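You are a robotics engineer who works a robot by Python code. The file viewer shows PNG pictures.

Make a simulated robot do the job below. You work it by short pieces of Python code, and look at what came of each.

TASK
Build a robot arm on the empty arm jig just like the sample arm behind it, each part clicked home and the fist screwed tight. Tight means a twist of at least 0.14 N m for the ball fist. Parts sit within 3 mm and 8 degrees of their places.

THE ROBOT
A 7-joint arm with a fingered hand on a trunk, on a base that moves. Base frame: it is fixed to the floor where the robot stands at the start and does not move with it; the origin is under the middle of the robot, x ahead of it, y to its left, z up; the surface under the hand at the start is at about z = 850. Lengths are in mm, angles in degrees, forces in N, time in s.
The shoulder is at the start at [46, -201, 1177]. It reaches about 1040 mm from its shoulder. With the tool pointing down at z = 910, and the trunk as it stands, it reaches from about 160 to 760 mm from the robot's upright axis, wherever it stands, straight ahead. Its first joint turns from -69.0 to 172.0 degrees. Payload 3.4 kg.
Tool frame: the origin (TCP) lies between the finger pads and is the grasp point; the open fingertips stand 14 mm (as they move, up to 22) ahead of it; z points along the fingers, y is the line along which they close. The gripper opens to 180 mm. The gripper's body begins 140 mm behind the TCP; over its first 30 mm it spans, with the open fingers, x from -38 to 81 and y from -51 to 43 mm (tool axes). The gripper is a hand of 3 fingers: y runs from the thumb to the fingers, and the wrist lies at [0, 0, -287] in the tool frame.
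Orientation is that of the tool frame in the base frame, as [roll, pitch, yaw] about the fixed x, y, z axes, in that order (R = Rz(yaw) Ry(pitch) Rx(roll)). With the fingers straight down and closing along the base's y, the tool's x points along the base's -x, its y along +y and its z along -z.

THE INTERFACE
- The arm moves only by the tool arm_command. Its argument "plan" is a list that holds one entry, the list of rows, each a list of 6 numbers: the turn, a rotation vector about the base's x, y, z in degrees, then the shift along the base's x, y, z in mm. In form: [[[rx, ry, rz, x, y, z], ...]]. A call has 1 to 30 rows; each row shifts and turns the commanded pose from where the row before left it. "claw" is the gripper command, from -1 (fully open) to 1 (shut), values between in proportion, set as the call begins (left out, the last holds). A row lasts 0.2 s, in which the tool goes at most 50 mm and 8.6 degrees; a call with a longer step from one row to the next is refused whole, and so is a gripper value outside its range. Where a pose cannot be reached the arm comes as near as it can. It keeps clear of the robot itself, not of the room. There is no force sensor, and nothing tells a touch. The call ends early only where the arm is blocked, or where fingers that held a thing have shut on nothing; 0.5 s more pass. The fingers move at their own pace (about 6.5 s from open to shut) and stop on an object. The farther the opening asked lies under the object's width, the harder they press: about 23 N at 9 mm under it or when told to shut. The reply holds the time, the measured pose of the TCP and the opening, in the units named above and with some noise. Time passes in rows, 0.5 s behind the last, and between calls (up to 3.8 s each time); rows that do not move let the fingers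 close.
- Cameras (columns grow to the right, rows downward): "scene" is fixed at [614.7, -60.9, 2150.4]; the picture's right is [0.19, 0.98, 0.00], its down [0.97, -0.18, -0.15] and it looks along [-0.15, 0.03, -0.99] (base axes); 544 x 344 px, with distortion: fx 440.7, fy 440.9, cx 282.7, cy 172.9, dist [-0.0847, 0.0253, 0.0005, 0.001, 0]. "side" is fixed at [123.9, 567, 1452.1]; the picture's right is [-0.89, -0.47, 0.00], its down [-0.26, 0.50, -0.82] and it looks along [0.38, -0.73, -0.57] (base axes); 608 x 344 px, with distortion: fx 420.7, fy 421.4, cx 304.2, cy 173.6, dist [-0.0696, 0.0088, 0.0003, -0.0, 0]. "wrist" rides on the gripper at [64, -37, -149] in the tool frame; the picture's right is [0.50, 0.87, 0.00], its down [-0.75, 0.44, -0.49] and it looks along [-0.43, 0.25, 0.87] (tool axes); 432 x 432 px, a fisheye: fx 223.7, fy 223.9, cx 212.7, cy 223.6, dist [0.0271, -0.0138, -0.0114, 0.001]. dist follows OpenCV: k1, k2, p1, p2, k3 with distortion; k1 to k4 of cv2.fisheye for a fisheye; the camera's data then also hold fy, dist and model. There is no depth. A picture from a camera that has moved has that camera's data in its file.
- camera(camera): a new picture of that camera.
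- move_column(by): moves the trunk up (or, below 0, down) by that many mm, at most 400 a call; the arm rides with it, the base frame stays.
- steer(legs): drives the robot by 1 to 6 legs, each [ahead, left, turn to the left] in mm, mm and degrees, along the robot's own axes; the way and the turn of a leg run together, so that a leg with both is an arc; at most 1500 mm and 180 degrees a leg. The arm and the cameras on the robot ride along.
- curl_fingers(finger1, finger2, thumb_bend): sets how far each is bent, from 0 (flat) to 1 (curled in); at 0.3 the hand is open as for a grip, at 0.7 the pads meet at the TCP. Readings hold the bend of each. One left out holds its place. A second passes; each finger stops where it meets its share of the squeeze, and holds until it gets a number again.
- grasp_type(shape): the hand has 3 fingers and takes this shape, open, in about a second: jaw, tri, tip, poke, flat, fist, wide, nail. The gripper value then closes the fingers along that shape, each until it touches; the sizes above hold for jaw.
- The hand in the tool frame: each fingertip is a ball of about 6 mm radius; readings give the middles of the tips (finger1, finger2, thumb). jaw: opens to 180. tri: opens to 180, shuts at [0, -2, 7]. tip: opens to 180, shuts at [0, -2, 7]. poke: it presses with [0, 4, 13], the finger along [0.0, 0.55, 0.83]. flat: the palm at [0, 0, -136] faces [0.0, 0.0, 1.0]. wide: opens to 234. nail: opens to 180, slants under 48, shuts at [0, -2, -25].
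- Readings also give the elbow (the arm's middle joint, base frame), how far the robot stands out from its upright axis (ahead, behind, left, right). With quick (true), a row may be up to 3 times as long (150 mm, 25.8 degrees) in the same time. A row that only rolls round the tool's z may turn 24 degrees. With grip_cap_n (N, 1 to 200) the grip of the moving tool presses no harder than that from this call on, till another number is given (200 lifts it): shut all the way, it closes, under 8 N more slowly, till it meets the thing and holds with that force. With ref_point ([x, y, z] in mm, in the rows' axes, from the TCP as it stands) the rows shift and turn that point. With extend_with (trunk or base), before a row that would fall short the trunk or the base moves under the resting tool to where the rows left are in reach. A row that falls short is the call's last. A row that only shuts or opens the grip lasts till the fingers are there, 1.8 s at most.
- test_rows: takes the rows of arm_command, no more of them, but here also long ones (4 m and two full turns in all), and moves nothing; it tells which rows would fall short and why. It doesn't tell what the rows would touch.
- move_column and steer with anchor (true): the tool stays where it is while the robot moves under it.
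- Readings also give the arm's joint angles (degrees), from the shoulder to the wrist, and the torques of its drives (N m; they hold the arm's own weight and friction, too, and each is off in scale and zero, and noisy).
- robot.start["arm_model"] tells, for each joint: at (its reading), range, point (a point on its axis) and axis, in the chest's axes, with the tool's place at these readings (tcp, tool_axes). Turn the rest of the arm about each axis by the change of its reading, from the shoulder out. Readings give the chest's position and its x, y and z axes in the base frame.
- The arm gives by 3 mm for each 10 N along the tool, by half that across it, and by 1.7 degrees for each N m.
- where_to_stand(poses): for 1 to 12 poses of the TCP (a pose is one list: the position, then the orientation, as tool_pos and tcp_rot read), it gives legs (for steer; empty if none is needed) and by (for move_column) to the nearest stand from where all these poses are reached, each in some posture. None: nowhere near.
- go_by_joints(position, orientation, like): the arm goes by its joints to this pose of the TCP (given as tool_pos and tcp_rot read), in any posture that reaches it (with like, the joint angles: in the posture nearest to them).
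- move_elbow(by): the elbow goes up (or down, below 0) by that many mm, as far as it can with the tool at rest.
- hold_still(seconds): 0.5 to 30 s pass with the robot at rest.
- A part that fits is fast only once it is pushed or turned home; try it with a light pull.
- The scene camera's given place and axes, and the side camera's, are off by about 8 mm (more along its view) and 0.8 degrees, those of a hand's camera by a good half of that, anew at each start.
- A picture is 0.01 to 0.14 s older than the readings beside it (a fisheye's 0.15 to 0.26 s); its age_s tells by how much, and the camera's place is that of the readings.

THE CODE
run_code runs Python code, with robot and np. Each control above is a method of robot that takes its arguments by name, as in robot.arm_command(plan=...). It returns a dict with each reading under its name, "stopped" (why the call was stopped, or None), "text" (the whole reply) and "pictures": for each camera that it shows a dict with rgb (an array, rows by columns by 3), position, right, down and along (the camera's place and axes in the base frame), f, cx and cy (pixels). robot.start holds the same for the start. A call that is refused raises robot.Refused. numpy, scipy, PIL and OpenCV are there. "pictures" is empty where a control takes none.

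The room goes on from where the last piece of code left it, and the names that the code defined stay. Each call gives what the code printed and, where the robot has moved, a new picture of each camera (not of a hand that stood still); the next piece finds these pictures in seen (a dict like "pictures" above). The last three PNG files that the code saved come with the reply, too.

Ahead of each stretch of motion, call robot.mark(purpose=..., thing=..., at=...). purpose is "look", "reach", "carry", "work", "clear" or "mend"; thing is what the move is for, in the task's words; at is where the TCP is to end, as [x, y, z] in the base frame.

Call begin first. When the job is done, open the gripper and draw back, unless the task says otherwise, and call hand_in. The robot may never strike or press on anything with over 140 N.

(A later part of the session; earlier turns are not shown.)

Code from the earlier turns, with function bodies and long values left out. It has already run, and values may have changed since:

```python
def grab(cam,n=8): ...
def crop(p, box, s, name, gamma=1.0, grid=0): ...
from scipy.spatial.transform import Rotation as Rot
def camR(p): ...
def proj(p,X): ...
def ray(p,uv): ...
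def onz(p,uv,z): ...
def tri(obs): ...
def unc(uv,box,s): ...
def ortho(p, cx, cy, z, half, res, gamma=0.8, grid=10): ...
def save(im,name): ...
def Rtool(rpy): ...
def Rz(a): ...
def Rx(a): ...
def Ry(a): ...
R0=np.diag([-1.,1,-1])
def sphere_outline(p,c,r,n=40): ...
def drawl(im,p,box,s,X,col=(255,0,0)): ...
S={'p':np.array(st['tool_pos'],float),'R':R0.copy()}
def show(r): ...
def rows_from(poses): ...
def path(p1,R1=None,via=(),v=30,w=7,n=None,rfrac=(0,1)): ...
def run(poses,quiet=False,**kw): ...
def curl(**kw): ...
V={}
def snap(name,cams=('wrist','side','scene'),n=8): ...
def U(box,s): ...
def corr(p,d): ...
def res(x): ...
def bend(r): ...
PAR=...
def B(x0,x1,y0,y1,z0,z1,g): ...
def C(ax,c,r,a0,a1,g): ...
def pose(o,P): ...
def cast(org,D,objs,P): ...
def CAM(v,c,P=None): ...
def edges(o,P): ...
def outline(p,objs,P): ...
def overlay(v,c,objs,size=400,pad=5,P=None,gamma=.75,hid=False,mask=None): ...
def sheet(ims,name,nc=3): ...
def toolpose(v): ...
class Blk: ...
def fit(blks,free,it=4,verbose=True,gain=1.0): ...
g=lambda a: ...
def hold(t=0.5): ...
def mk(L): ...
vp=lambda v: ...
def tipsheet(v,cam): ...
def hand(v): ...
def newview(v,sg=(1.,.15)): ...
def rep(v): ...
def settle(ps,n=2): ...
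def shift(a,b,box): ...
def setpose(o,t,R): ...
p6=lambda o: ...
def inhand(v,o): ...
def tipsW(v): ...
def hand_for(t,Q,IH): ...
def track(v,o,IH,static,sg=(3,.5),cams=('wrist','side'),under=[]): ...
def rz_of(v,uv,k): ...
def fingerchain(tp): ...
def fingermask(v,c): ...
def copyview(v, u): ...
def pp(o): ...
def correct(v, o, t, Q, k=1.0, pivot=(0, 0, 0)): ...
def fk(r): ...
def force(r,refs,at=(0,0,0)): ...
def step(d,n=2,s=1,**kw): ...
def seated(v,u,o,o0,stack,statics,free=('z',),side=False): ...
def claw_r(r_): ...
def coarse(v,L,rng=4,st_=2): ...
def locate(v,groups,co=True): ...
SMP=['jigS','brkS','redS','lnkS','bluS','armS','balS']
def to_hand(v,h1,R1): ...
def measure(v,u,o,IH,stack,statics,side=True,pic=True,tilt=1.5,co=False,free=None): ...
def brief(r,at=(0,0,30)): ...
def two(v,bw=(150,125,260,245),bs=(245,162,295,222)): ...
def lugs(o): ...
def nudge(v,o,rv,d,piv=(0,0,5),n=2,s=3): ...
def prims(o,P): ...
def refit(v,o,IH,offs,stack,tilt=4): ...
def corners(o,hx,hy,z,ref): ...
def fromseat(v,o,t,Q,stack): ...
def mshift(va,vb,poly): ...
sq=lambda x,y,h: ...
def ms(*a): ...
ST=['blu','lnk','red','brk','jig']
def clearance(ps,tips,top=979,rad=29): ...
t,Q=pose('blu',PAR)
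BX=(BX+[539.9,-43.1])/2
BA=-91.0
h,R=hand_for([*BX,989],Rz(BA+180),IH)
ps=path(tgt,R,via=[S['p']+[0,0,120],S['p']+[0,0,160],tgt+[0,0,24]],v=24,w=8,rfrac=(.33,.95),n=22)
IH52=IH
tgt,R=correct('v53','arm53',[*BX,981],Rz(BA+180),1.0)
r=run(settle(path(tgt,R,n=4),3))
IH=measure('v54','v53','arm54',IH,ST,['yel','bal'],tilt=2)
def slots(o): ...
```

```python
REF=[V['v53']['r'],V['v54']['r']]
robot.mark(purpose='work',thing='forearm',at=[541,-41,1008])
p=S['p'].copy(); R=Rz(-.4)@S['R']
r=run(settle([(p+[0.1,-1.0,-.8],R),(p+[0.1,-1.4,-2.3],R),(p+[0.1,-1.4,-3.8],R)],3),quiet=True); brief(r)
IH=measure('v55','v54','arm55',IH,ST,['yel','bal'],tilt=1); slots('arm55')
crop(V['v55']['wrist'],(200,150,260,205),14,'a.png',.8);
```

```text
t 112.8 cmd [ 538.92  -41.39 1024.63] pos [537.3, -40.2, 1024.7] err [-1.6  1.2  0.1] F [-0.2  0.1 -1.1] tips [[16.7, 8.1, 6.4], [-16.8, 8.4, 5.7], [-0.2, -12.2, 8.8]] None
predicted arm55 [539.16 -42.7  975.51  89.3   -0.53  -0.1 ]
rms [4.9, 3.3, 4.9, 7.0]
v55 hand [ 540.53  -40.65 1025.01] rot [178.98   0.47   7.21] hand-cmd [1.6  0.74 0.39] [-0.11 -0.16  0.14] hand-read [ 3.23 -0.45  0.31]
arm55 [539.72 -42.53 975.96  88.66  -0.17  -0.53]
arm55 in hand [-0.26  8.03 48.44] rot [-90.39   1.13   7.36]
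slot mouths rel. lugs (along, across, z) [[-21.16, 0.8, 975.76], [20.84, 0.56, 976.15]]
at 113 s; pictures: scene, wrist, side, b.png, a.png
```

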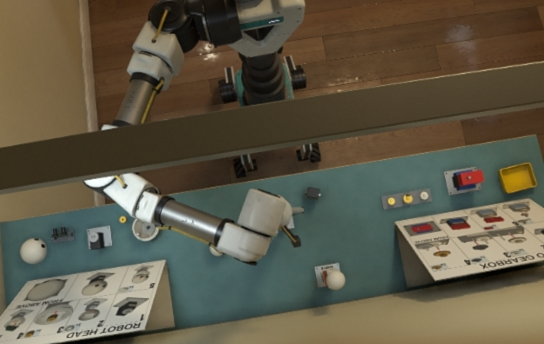

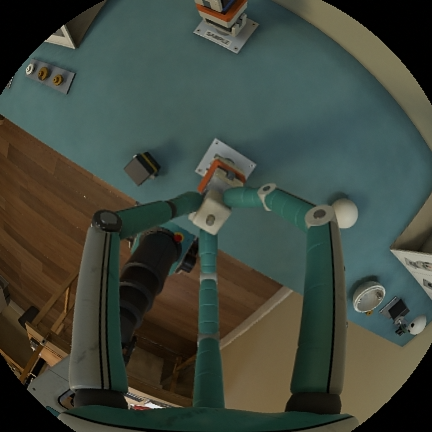

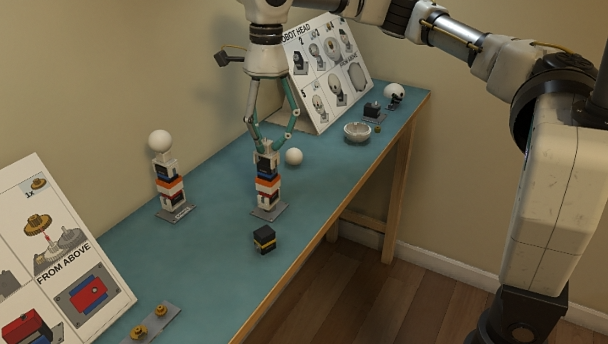

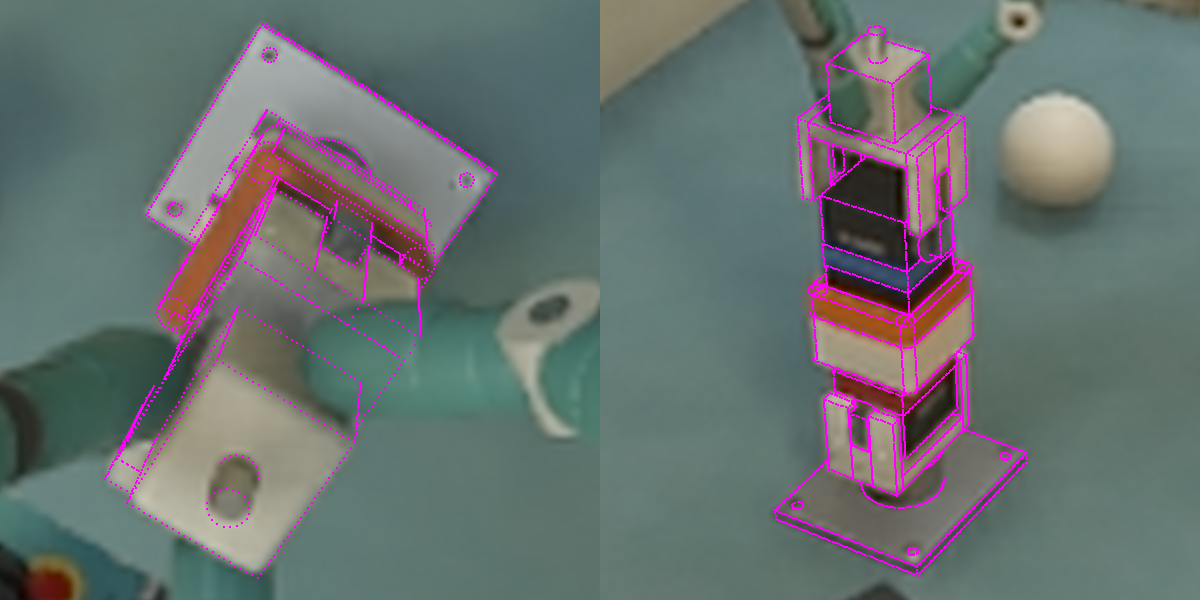

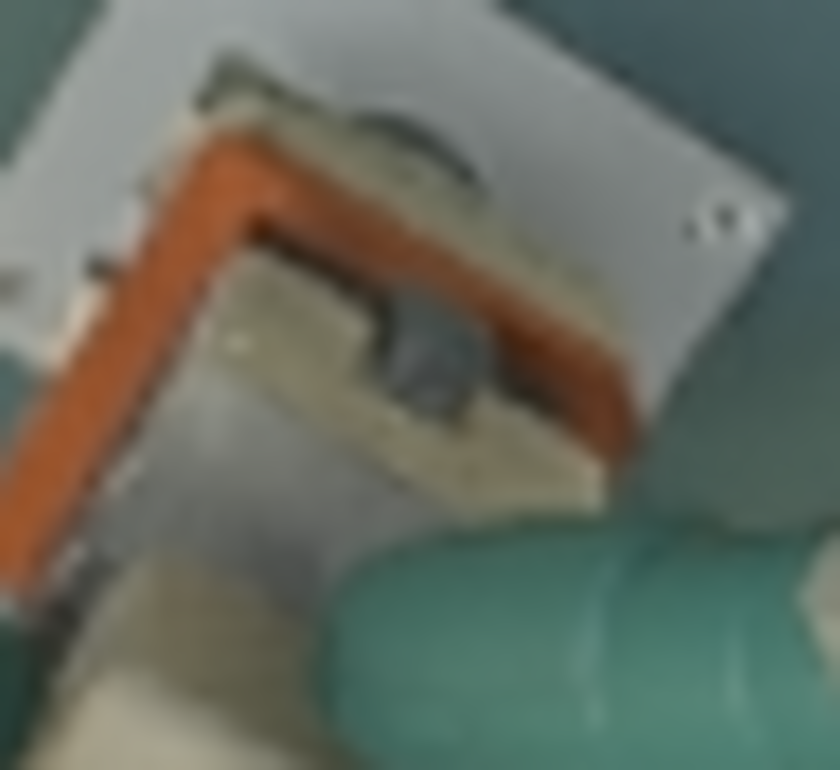

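```python
p=S['p'].copy(); R=S['R']
r=run(settle([(p+[0.2,-.65,z],R) for z in (-.3,-1.5,-3,-4.5)],2),quiet=True); brief(r); print(r['joint torques'])
IH=measure('v56','v55','arm56',IH,ST,['yel','bal'],tilt=2); slots('arm56')
crop(V['v56']['wrist'],(200,150,260,205),14,'a.png',.8);
```

```text
t 114.1 cmd [ 539.12  -42.04 1020.13] pos [538.5, -40.7, 1020.8] err [-0.6  1.3  0.7] F [ 0.3 -0.5  0.2] tips [[16.7, 8.1, 6.4], [-16.8, 8.4, 5.7], [-0.2, -12.2, 8.8]] None
[22.03, -0.62, 10.11, -2.01, 0.64, -0.38, -0.07]
predicted arm56 [540.44 -43.6  972.36  88.71  -0.18  -0.45]
rms [4.9, 3.2, 5.4, 7.0]
v56 hand [ 541.46  -41.35 1021.45] rot [179.05   0.62   7.09] hand-cmd [2.34 0.69 1.32] [-0.22 -0.02  0.22] hand-read [ 2.96 -0.65  0.65]
arm56 [540.31 -43.18 972.39  89.05  -0.15  -0.06]
arm56 in hand [-0.5   7.89 48.47] rot [-90.08   0.8    7.23]
slot mouths rel. lugs (along, across, z) [[-20.56, 0.02, 972.36], [21.44, 0.06, 972.41]]
at 114 s; pictures: scene, wrist, side, b.png, a.png
```

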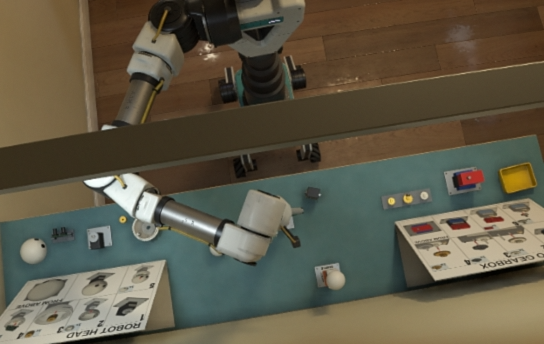

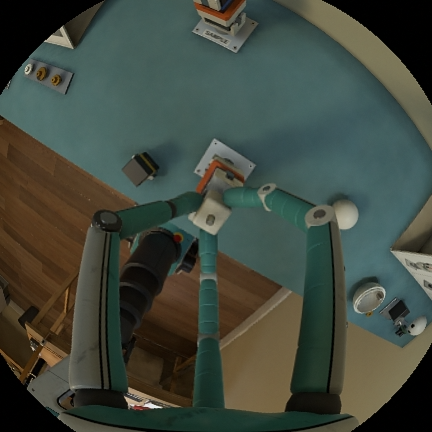

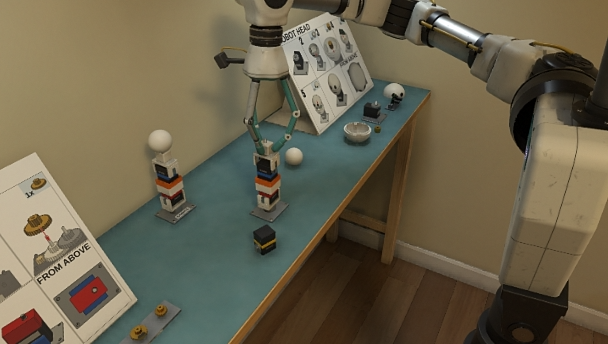

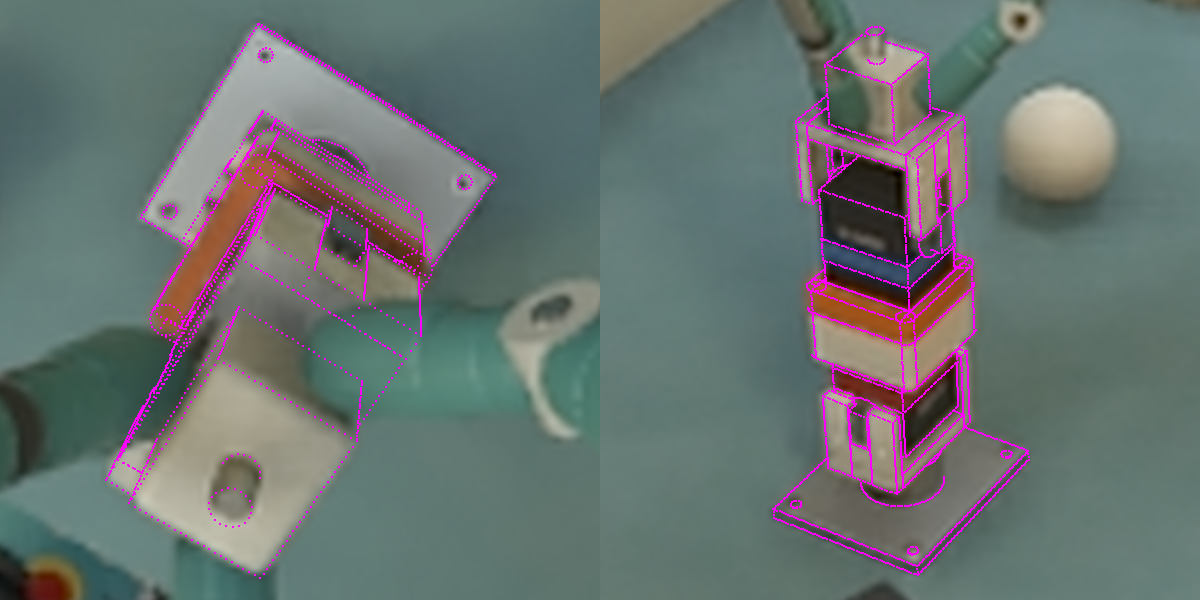

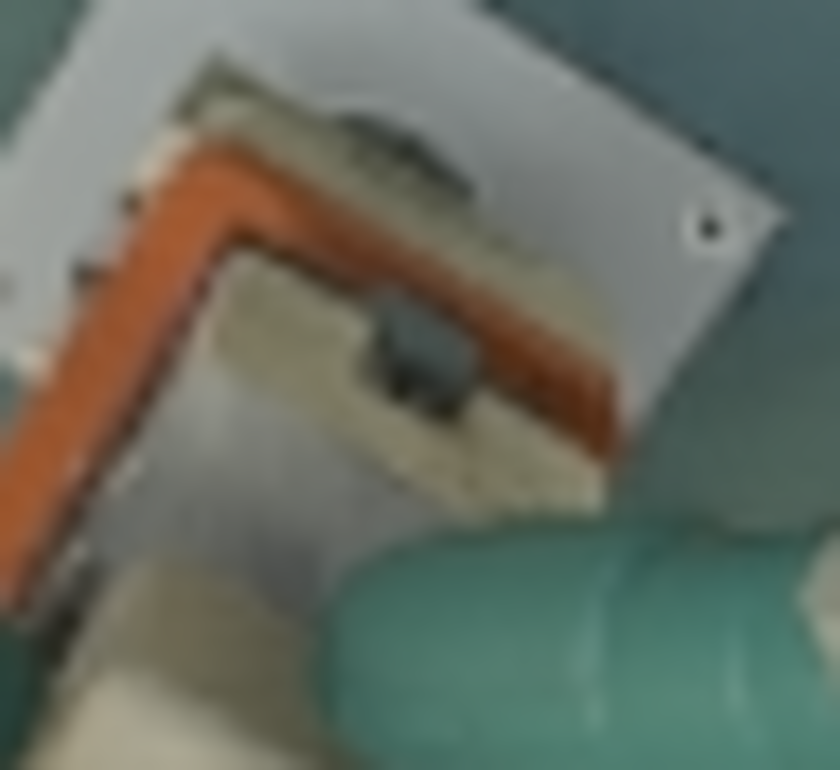

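```python
r=step([-0.4,0,-14.5],n=5,s=0)
for k in range(3):
    if force(r,REF)[2]>11: break
    r=step([0,0,-2.2],n=1,s=0)
IH=measure('v57','v56','arm57',IH,ST,['yel','bal'],tilt=2)
IH=fromseat('v57','arm57',[*BX,958.7],Rz(BA+180),ST); slots('arm57'); two('v57',(160,135,270,255),(239,132,289,192))
```

```text
t 115.4 cmd [ 538.72  -42.04 1005.63] pos [539.9, -41.4, 1007.3] err [1.2 0.6 1.7] F [-0.2 -0.4  3.1] tips [[16.7, 8.1, 6.4], [-16.8, 8.4, 5.7], [-0.2, -12.2, 8.8]] None
t 115.9 cmd [ 538.72  -42.04 1003.43] pos [539.2, -40.1, 1006.9] err [0.5 1.9 3.5] F [-0.6 -0.5  4.7] tips [[16.7, 8.1, 6.4], [-16.8, 8.4, 5.7], [-0.2, -12.2, 8.8]] None
t 116.5 cmd [ 538.72  -42.04 1001.23] pos [538.9, -41.8, 1005.6] err [0.2 0.2 4.4] F [-0.2 -0.6  8. ] tips [[17.2, 8.2, 4.7], [-16.8, 8.4, 5.7], [-0.2, -12.2, 8.8]] None
t 116.9 cmd [538.72 -42.04 999.03] pos [539.0, -41.7, 1005.3] err [0.3 0.3 6.3] F [-0.6 -0.8 10. ] tips [[17.2, 8.2, 4.7], [-16.8, 8.4, 5.7], [-0.2, -12.2, 8.8]] None
predicted arm57 [540.84 -43.35 957.27  88.99  -0.01  -0.04]
rms [4.9, 3.7, 4.7, 7.1]
v57 hand [ 541.41  -41.65 1006.39] rot [179.03   0.41   7.26] hand-cmd [2.69 0.4  7.37] [-0.05 -0.23  0.17] hand-read [2.41 0.05 1.09]
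arm57 [540.28 -43.21 958.46  88.25   0.14  -0.2 ]
arm57 in hand [-0.67  7.62 47.35] rot [-90.83   0.73   7.12]
rms [5.0, 3.7, 4.7, 7.1] (0, 0, -2)
v57 hand [ 541.45  -41.57 1006.34] rot [179.03   0.44   7.23] hand-cmd [2.73 0.48 7.31] [-0.09 -0.19  0.18] hand-read [2.45 0.13 1.04]
arm57 [540.36 -43.2  958.49  88.35   0.05  -0.2 ]
arm57 in hand [-0.6   7.65 47.27] rot [-90.74   0.76   7.17]
slot mouths rel. lugs (along, across, z) [[-20.51, 0.26, 958.41], [21.48, -0.22, 958.56]]
at 117 s; pictures: scene, wrist, side, b.png, a.png
```

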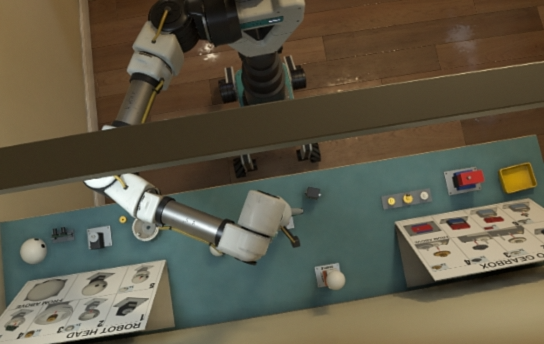

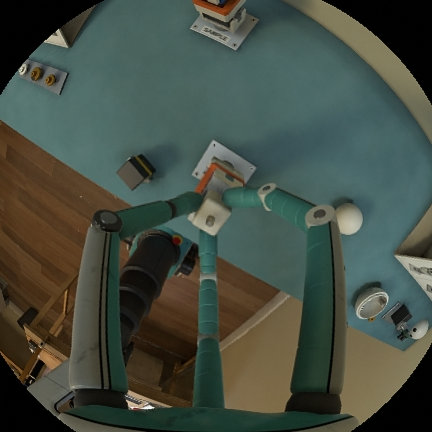

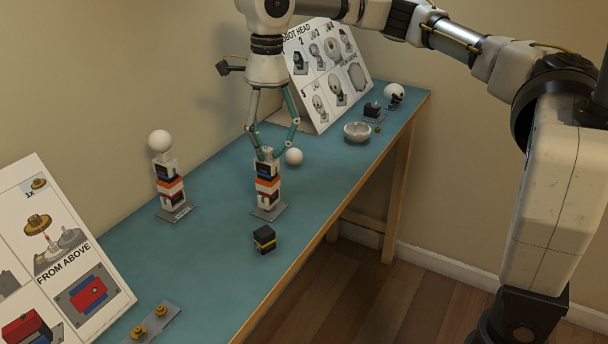

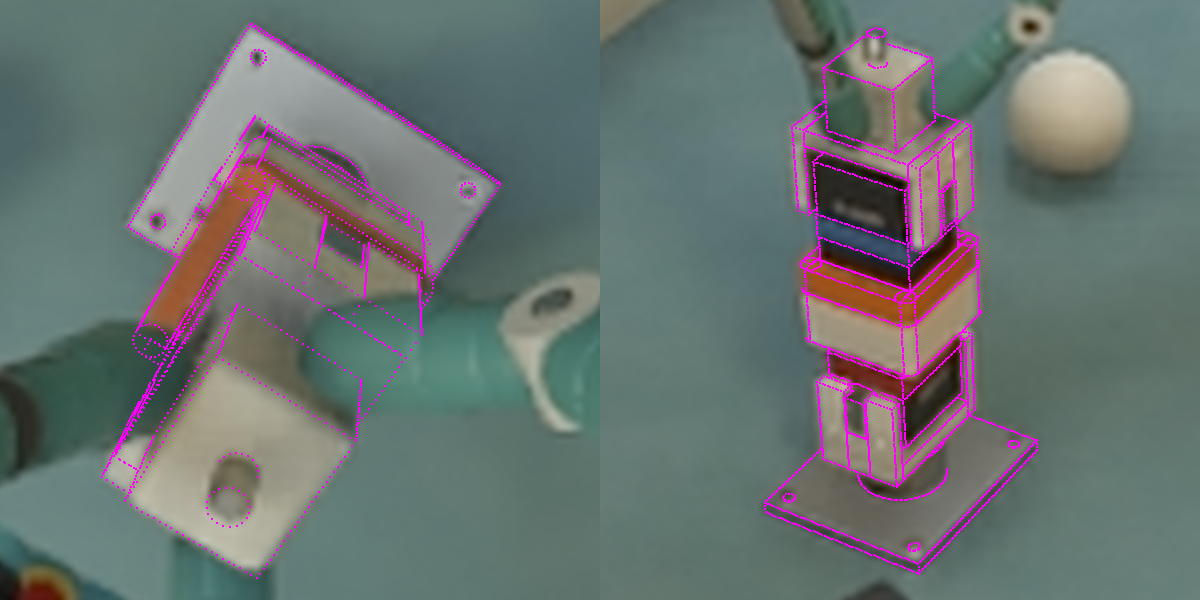

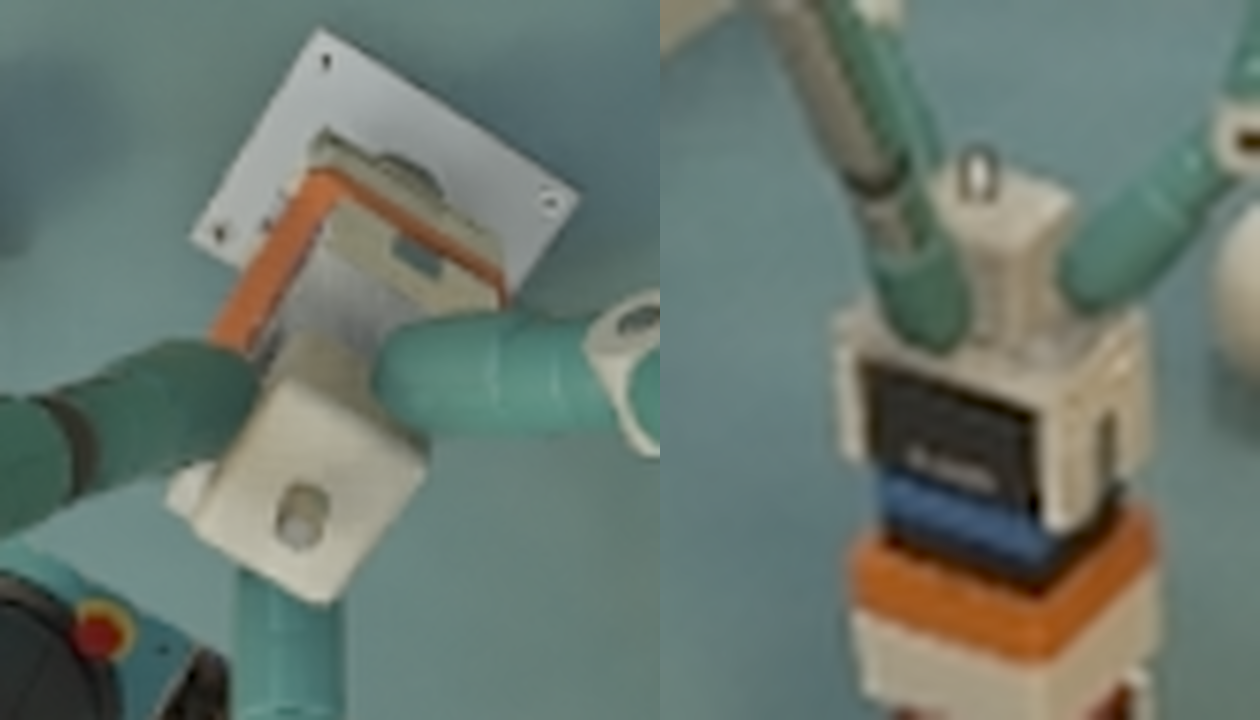

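```python
r=step([0,0,10.3],n=4,s=2)
IH=measure('v58','v57','arm58',IH,ST,['yel','bal'],tilt=1); slots('arm58')
```

```text
t 118.2 cmd [ 538.72  -42.04 1009.33] pos [539.4, -40.6, 1008.0] err [ 0.7  1.4 -1.3] F [-1.8  0.1 -7.6] tips [[15.7, 9.2, 5.7], [-17.6, 8.8, 6.4], [-0.4, -12.0, 10.4]] None
predicted arm58 [540.97 -43.23 960.48  88.38  -0.13   0.12]
rms [5.2, 3.8, 4.7, 7.2]
v58 hand [ 542.55  -41.52 1008.58] rot [179.     0.82   7.06] hand-cmd [ 3.83  0.52 -0.74] [-0.25  0.19  0.19] hand-read [ 3.15 -0.92  0.58]
arm58 [540.58 -43.48 958.48  88.65  -0.01   0.17]
arm58 in hand [-1.12  8.13 49.51] rot [-90.46   0.77   7.06]
slot mouths rel. lugs (along, across, z) [[-20.28, -0.13, 958.54], [21.72, -0.38, 958.42]]
at 118 s; pictures: scene, wrist, side, b.png
```

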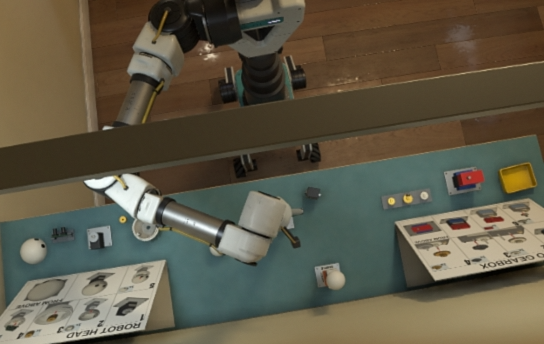

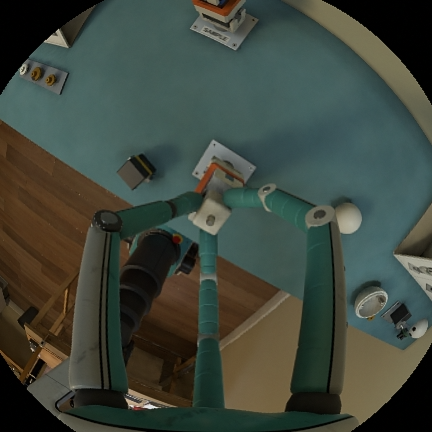

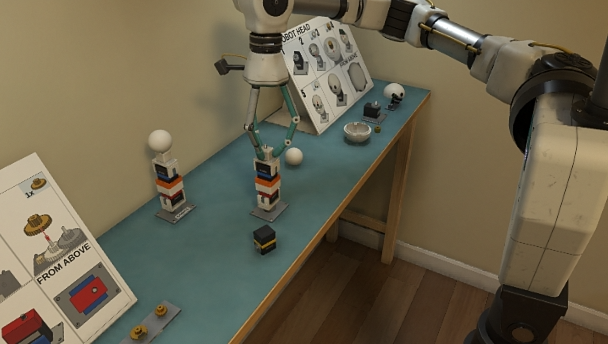

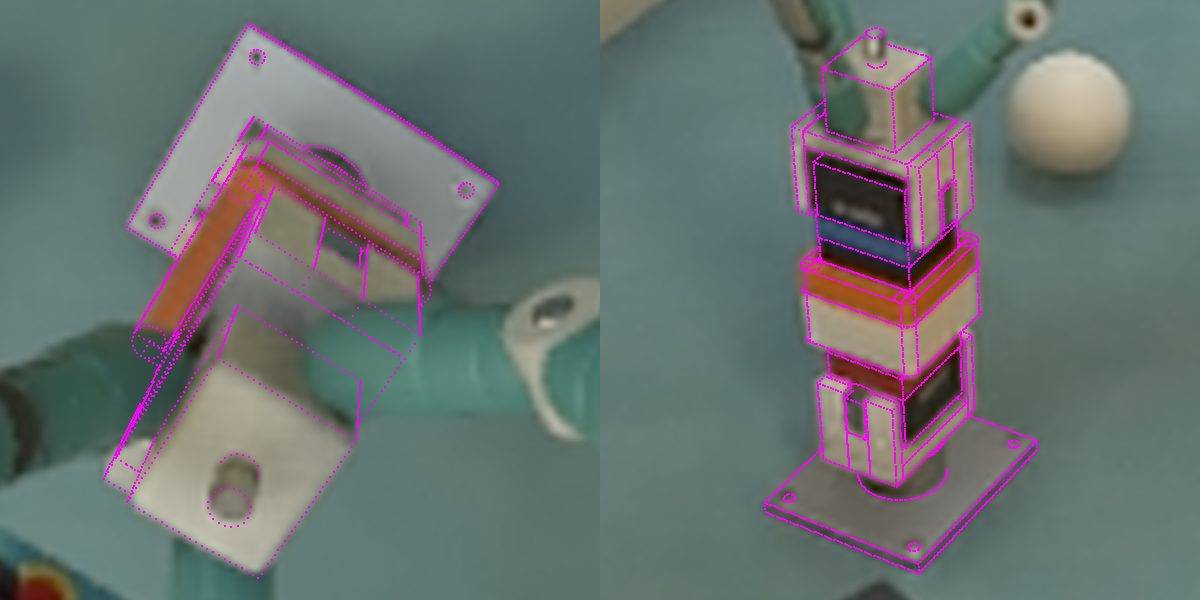

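```python
print('board corners',onz(CAM('v58','scene'),[[166,261],[175,327]],853),onz(CAM('v58','side'),[[318,134]],853))
setpose('arm0',*pose('arm',PAR)); setpose('arm',[540.35,-43.25,958.5],Rz(88.45)); ST=['arm','blu','lnk','red','brk','jig']
Lb=[(v,'wrist',['bal']) for v in ['v0','v1','v2','v5','v16','v31','v33','v43','v50','v51']]+[('v58','scene',['bal']),('v1','side',['bal']),('v44','side',['bal'])]
fit(mk([a for a in Lb if a[1]!='scene']),['bal_x','bal_y','bal_c','bal_r'],it=6,gain=1.2)
Rg=Rz(240)@R0; goal=np.array([PAR['bal_x'],PAR['bal_y'],PAR['zt']+PAR['bal_c']+5.5])+0.9*Rg[:,0]
tgt=goal+[0,0,50]-[2,1,1.5]
ps=path(tgt,Rg,via=[S['p']+[0,0,30],S['p']+[0,0,48],[560,-125,1056],[tgt[0],tgt[1],1000]],v=26,rfrac=(.15,.9))
print(robot.test_rows(plan=[rows_from(ps+[(goal,Rg),(goal+[0,0,190],Rz(280)@R0),(np.array([540,-43,1050.]),Rz(315)@R0)]+[(np.array([540,-43,1040.]),Rz(a)@R0) for a in (230,150,70,-15)])])['text'])
print(clearance(ps,[[33,19,7],[-33,19,7],[0,-38,7]],top=1021,rad=17))
assert onz(CAM('v58','scene'),[[166,261]],853)[0,1]<-335
robot.mark(purpose='clear',thing='forearm',at=[541,-45,1052])
r=curl(finger1=bend(37),finger2=bend(37),thumb_bend=bend(37))
assert min(np.hypot(t[0],t[1]) for t in r['fingertips'])>30
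newview('v59'); copyview('v59','v58')
robot.mark(purpose='reach',thing='ball fist',at=goal.tolist())
r=run(settle(ps,3),claw=claw_r(38))
newview('v60'); copyview('v60','v58'); L60=locate('v60',['bal',ST]); inhand('v60','bal')
sheet([overlay('v60','wrist',o,size=600) for o in [['bal'],ST]],'a.png',2)
```

```text
board corners [[ 594.52 -391.09  853.  ]
 [ 782.33 -395.43  853.  ]] [[ 595.93 -399.38  853.  ]]
step 0.00 rms [5.1, 4.3, 3.5, 4.1, 4.1, 4.3, 4.6, 4.7, 3.8, 4.0, 5.6, 5.8]
bal_x=584.55(0.02)  bal_y=-233.76(0.02)  bal_c=20.17(0.03)  bal_r=23.15(0.01)
every row is in reach
fingertips at the last pose, as now bent (base frame): [[525.0, -29.0, 1035.0], [558.0, -38.0, 1035.0], [536.0, -54.0, 1031.0]]
[11, 14, 27, 27, 25, 34, 52, 71, 90, 110, 124, 131, 131, 131]
t 119.6 stop None pos [538.6, -41.6, 1009.6] rot [-172.9, 0.6, -0.8] err [-0.1  0.4  0.3] rerr [-0.21 -0.15  0.29]
   gap 50.3 bend [0.56, 0.56, 0.56] tips [[33.4, 18.9, 7.0], [-32.5, 19.4, 6.8], [-0.3, -37.6, 6.3]]
   q [101.7, 33.1, -82.2, 90.3, -80.3, 95.6, -30.5] tau [21.76, -1.43, 10.5, -2.17, 0.63, -0.3, 0.09] elbow [382.2, -385.5, 1219.7] base [-0.9, 2.1, 0.2]
t 123.1 stop None pos [581.5, -233.6, 928.6] rot [-179.8, -0.1, 60.1] err [-1.5  0.4  1.8] rerr [0.19 0.12 0.1 ]
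   gap 63.7 bend [0.56, 0.56, 0.56] tips [[33.4, 18.9, 7.0], [-33.7, 19.1, 7.6], [0.1, -38.0, 6.7]]
   q [94.9, 49.5, -83.8, 87.2, -90.4, 96.3, -112.4] tau [20.23, -0.55, 10.44, -1.56, 0.59, -0.39, 0.08] elbow [319.0, -474.0, 1180.3] base [-0.9, 2.1, 0.2]
[3.0, 8.7]
v60 hand [ 584.78 -230.53  929.37] rot [-119.82    0.47    0.26] hand-cmd [1.78 3.45 2.56] [0.26 0.47 0.19] hand-read [3.28 3.07 0.77]
bal in hand [-2.91  2.13 76.71] rot [119.81   0.01   0.54]
at 123 s; pictures: scene, wrist, side, a.png
```

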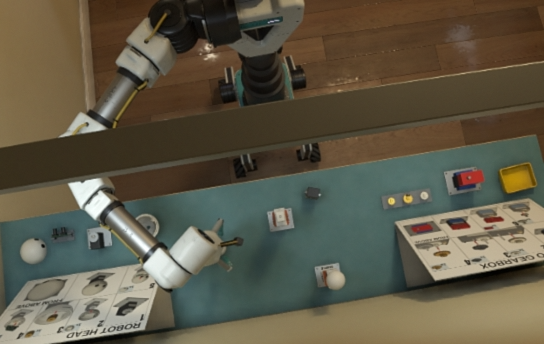

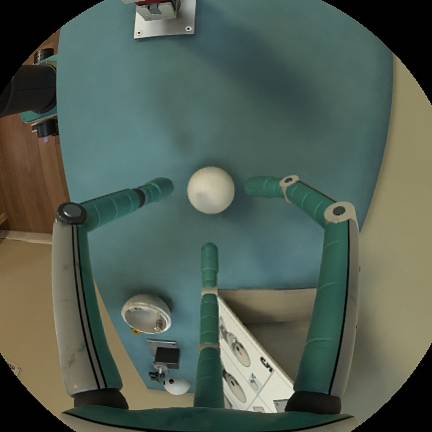

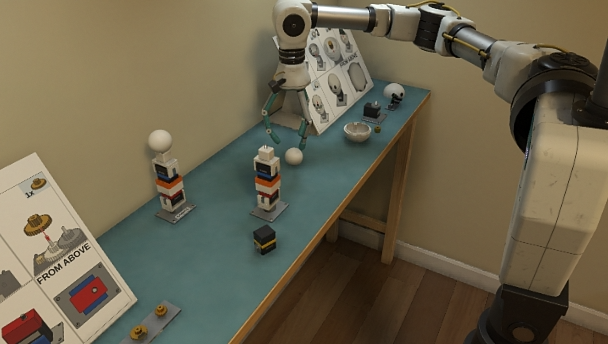

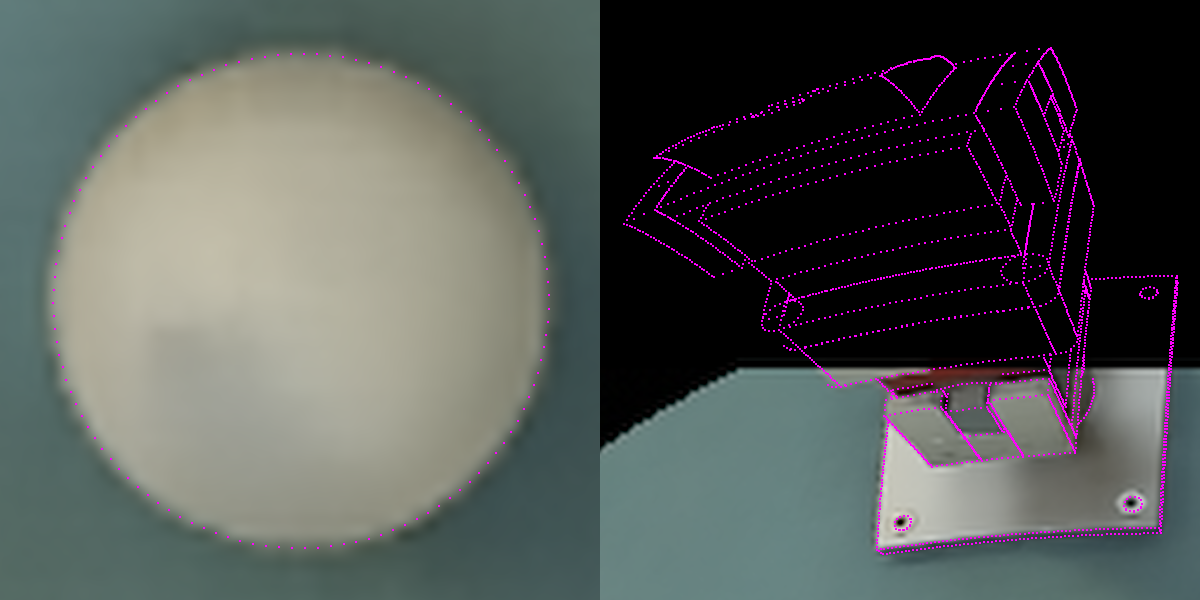

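```python
tgt,R=to_hand('v60',goal,Rg); tgt+=[0,0.8,0]
r=run(settle(path(tgt,R,v=13),3))
newview('v61'); copyview('v61','v60'); L61=locate('v61',['bal',['brk','jig']],False); IH=inhand('v61','bal')
crop(V['v61']['wrist'],(150,150,280,270),8,'a.png',.7)
```

```text
t 125.0 stop None pos [583.4, -233.9, 876.5] rot [179.3, -0.1, 59.6] err [0.2 1.7 0.8] rerr [-0.   -0.19 -0.21]
   gap 63.7 bend [0.56, 0.56, 0.56] tips [[33.4, 18.9, 7.0], [-33.7, 19.1, 7.6], [0.1, -38.0, 6.7]]
   q [90.8, 49.7, -85.0, 88.2, -93.7, 91.5, -111.4] tau [21.18, -0.04, 10.62, -1.12, 0.59, -0.25, 0.01] elbow [316.5, -474.5, 1160.1] base [-0.9, 2.1, 0.2]
[3.2, 10.6]
v61 hand [ 585.78 -231.26  878.24] rot [-120.5    -0.06   -0.07] hand-cmd [2.55 4.37 2.5 ] [ 0.2   0.41 -0.32] hand-read [2.38 2.64 1.74]
bal in hand [-2.77  0.17 25.6 ] rot [120.5    0.03  -0.09]
at 125 s; pictures: scene, wrist, side, a.png
```

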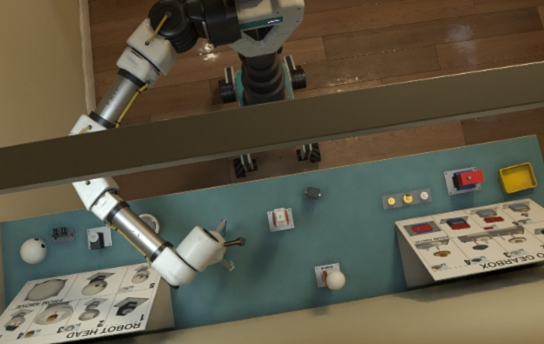

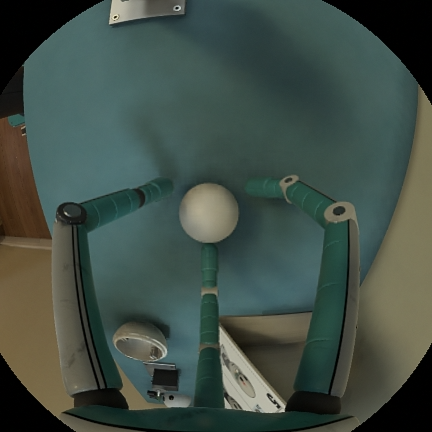

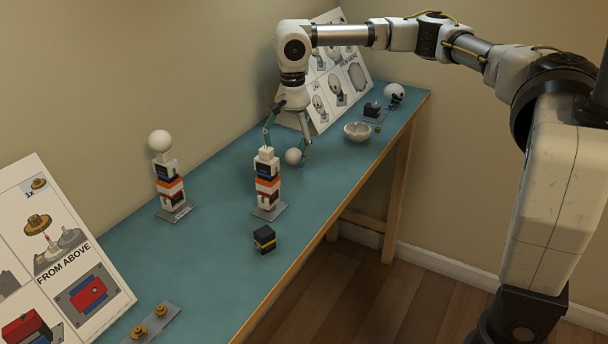

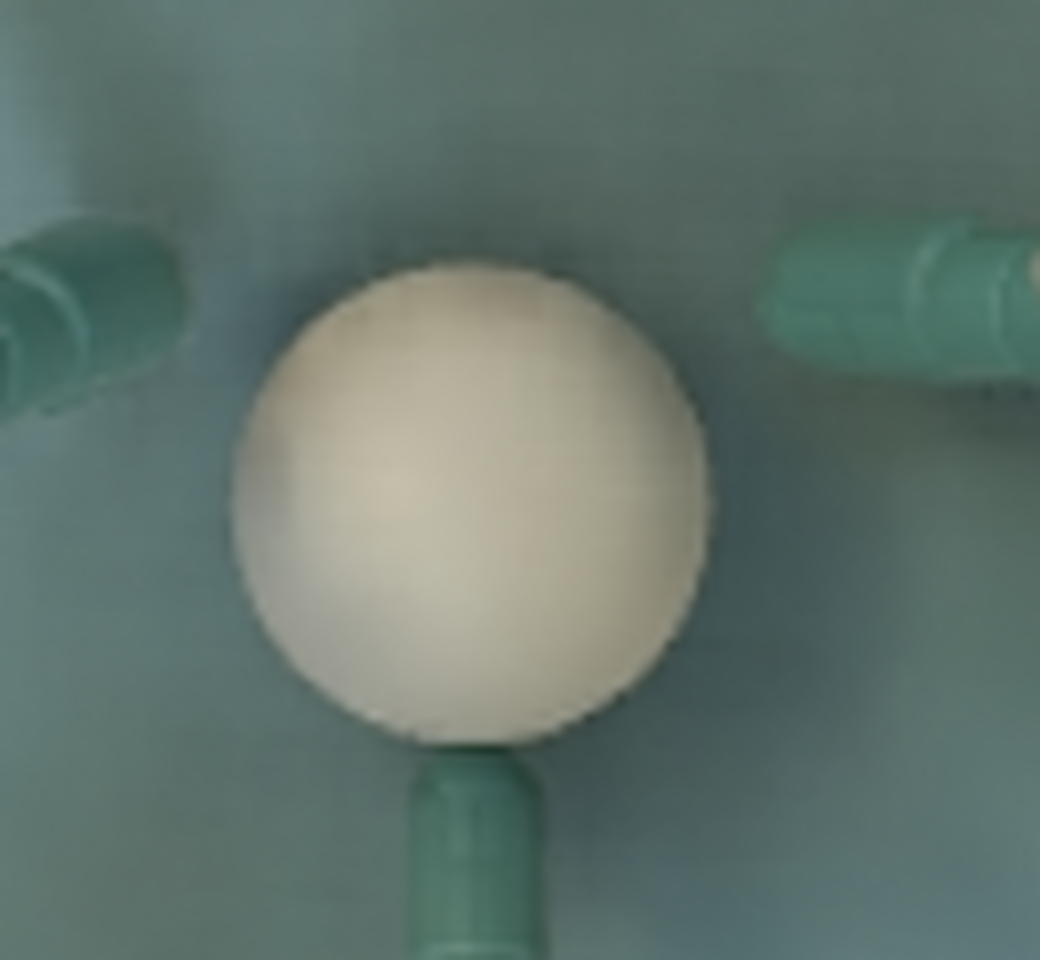

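```python
h,Rh=hand('v61'); r=step(Rh@[-1.9,0.2,0],n=1,s=2)
newview('v62'); copyview('v62','v61'); L62=locate('v62',['bal',['brk','jig']],False); IH=inhand('v62','bal')
if np.hypot(IH[0][0]+.9,IH[0][1])<1.0:
    r=run([(S['p'].copy(),S['R'])],claw=1,grip_cap_n=7)
    def ballfit(v,u,o,IH,stack,statics,co=False,side=True):
        newview(v); copyview(v,u); L=[(v,'wrist',s_ if isinstance(s_,list) else [s_]) for s_ in statics]
        if co: coarse(v,L)
        if L: fit(mk(L),vp(v),it=8,gain=1.3,verbose=False)
        h,R=hand(v); c=h+R@(IH[0]+IH[1]@[0,0,PAR['bal_c']]); setpose(o,c-[0,0,PAR['bal_c']],np.eye(3))
        L+=[(v,'wrist',[o]+stack)]+([(v,'side',[o]+stack)] if side else [])
        for k in range(2): bl=mk(L); fit(bl,vp(v)+p6(o)[:3],it=7,gain=1.3,verbose=False)
        V[v]['L']=L; print('rms',[round(float(b.rms),1) for b in bl]); rep(v); h,R=hand(v); c=pose(o,PAR)[0]+[0,0,PAR['bal_c']]; print('ball centre',c,'in hand',R.T@(c-h))
        sheet([overlay(v,'wrist',[o]+stack,size=600,pad=8),overlay(v,'side',[o]+stack,size=600,pad=4)],'b.png',2)
        return R.T@(pose(o,PAR)[0]-h),R.T
    IH=ballfit('v63','v62','bal63',IH,[],[['brk','jig']])
    crop(V['v63']['wrist'],(150,150,280,270),8,'a.png',.7)
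```

```text
t 125.7 cmd [ 582.43 -237.37  875.75] pos [582.5, -236.6, 875.8] err [0.1 0.8 0.1] F [ 0.3 -0.2  1.1] tips [[33.4, 18.9, 7.0], [-33.7, 19.1, 7.6], [0.1, -38.0, 6.7]] None
[3.1, 13.5]
v62 hand [ 584.64 -232.94  877.53] rot [-120.25   -0.01   -0.65] hand-cmd [2.2  4.43 1.79] [-0.38  0.46 -0.07] hand-read [2.14 3.66 1.73]
bal in hand [-0.51  0.2  24.9 ] rot [120.25   0.55  -0.33]
t 127.1 stop None pos [582.5, -236.5, 875.7] rot [179.3, -0.1, 59.6] err [ 0.1  0.9 -0. ] rerr [-0.   -0.19 -0.21]
   gap 40.6 bend [0.6, 0.62, 0.61] tips [[24.7, 14.0, 7.7], [-21.9, 12.4, 6.6], [0.4, -26.0, 7.6]]
   q [90.7, 50.0, -85.0, 88.4, -93.7, 91.4, -111.4] tau [21.05, -0.04, 10.94, -0.87, 0.66, -0.26, -0.08] elbow [315.9, -473.1, 1158.1] base [-0.9, 2.1, 0.2]
rms [12.3, 3.4, 5.4]
v63 hand [ 585.22 -233.39  878.58] rot [-120.1     0.09   -0.85] hand-cmd [2.79 3.98 2.83] [-0.59  0.56  0.08] hand-read [2.72 3.11 2.88]
ball centre [ 585.72 -233.    874.26] in hand [0.65 0.21 4.31]
at 127 s; pictures: scene, wrist, side, b.png, a.png
```

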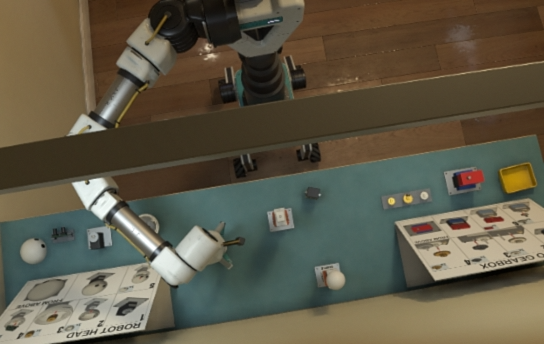

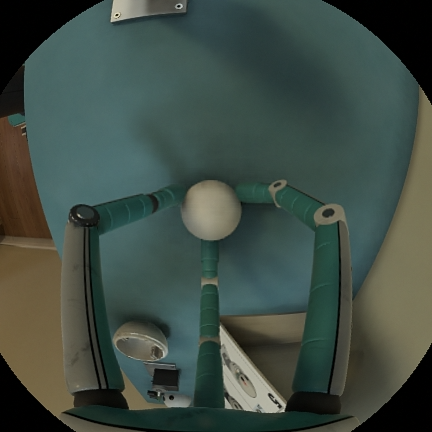

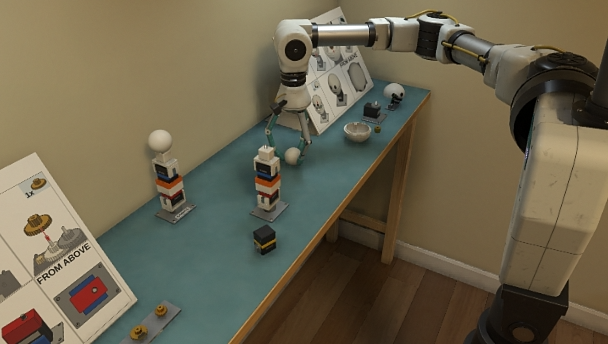

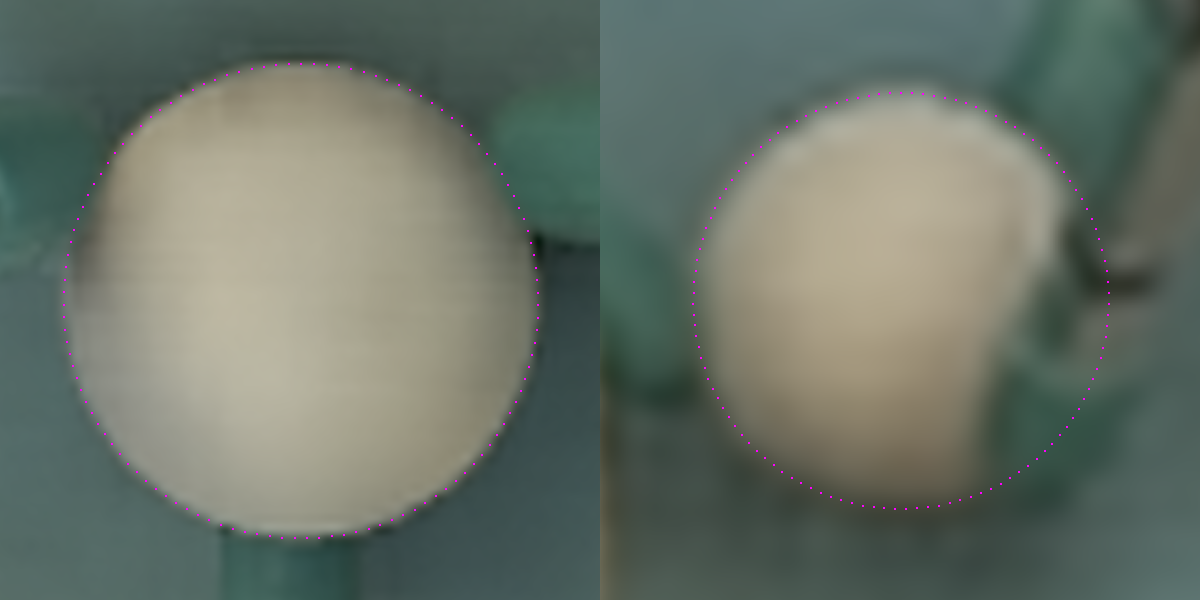

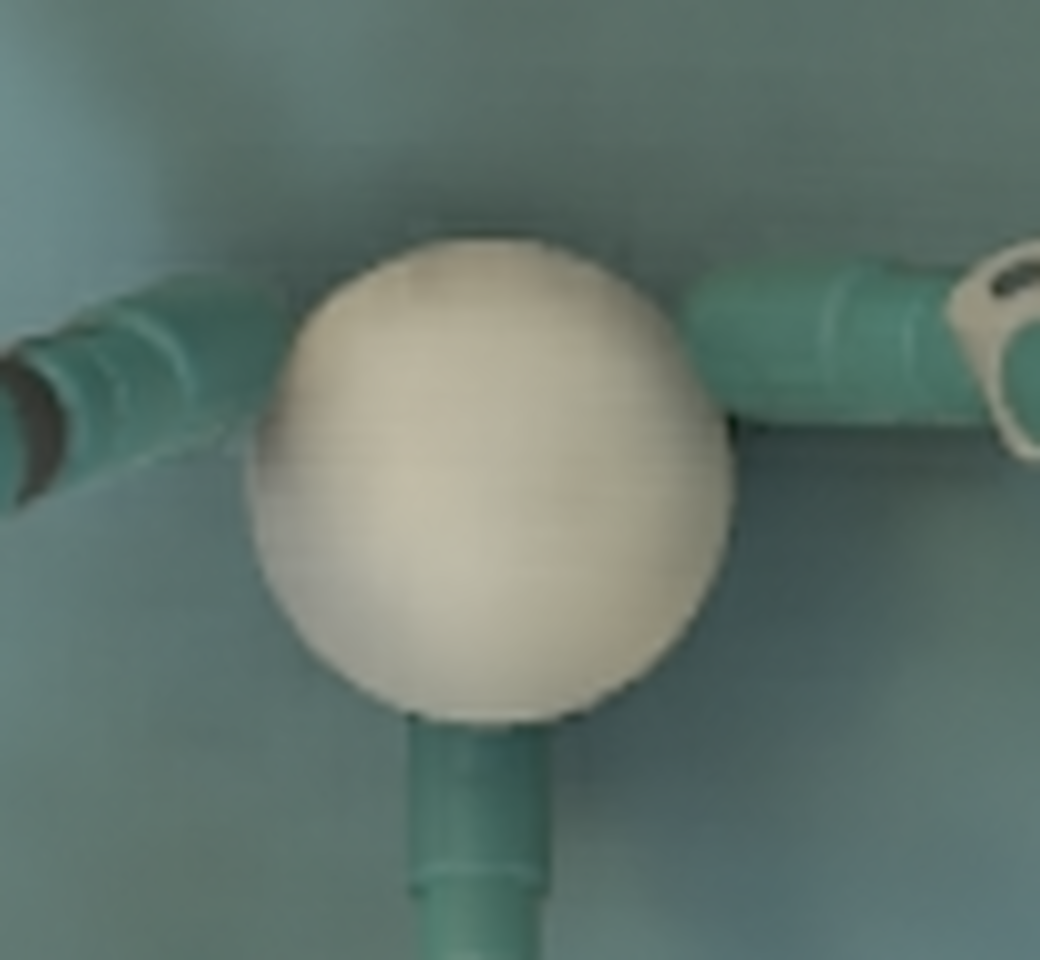

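```python
fit(mk([('v60','side',ST),('v59','wrist',ST),('v59','wrist',['yel'])]),vp('v59')+['arm_x','arm_y','arm_z','arm_a'],it=8,gain=1.2,verbose=False); pp('arm')
AX=np.array([PAR['arm_x'],PAR['arm_y']])
h,Rh=hand('v63'); Rh=Rot.from_matrix([hand(v)[1] for v in ['v62','v63']]).mean().as_matrix(); IH=(IH[0],Rh.T)
R1=Rz(74)@Rh; c_in=IH[0]+IH[1]@[0,0,PAR['bal_c']]; h1=np.array([*AX,1049.])-R1@c_in
tgt=h1-[2.3,0,1.5]; R1c=Rot.from_rotvec([0.1,-0.1,0],degrees=True).as_matrix()@R1
ps=path(tgt,R1c,via=[S['p']+[0,0,130],S['p']+[-10,45,205],tgt+[0,0,32]],v=26,rfrac=(.1,.9))
print(clearance(ps,r['fingertips'],top=1021,rad=17),[round(np.hypot(max(np.hypot(*(p[:2]-AX))-17,0),max(p[2]-3-1021,0))-23) for p,Q in ps])
robot.mark(purpose='carry',thing='ball fist',at=(h1-[0,0,12]).tolist())
r=run(settle(ps,3)); print(r['joints allow a turn about the tool\'s z of'] if 'joints allow a turn about the tool\'s z of' in r else r['text'])
IH=ballfit('v64','v58','bal64',IH,ST,['yel',SMP],co=True); two('v64',(160,135,270,255),(239,112,289,172))
```

```text
arm [540.03 -43.04 958.64  89.1    0.     0.  ]
[137, 137, 140, 146, 145, 139, 132, 123, 111, 94, 76, 60, 49, 47, 42, 28, 19] [159, 159, 159, 158, 156, 152, 144, 134, 120, 103, 84, 65, 49, 37, 30, 15, 5]
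t 131.2 stop None pos [536.7, -42.0, 1052.0] rot [179.5, 0.6, 133.9] err [-1.3  1.7  0.2] rerr [0.06 0.03 0.08]
   gap 40.4 bend [0.61, 0.61, 0.61] tips [[23.6, 14.5, 7.2], [-23.3, 12.4, 7.0], [0.4, -26.0, 7.6]]
   q [108.9, 28.6, -85.4, 87.1, -79.0, 101.5, -163.8] tau [21.03, -0.48, 10.79, -3.87, 0.63, -0.25, 0.01] elbow [387.5, -356.3, 1265.5] base [-0.9, 2.1, 0.2]
[360.0, -10.0]
rms [6.0, 7.9, 3.8, 7.3]
v64 hand [ 538.4   -41.81 1053.64] rot [-46.06  -0.85   0.05] hand-cmd [0.4  1.85 1.82] [ 0.2  -0.05  0.12] hand-read [1.7  0.19 1.64]
ball centre [ 539.11  -41.77 1048.83] in hand [-0.41  0.48  4.82]
at 131 s; pictures: scene, wrist, side, b.png, a.png
```

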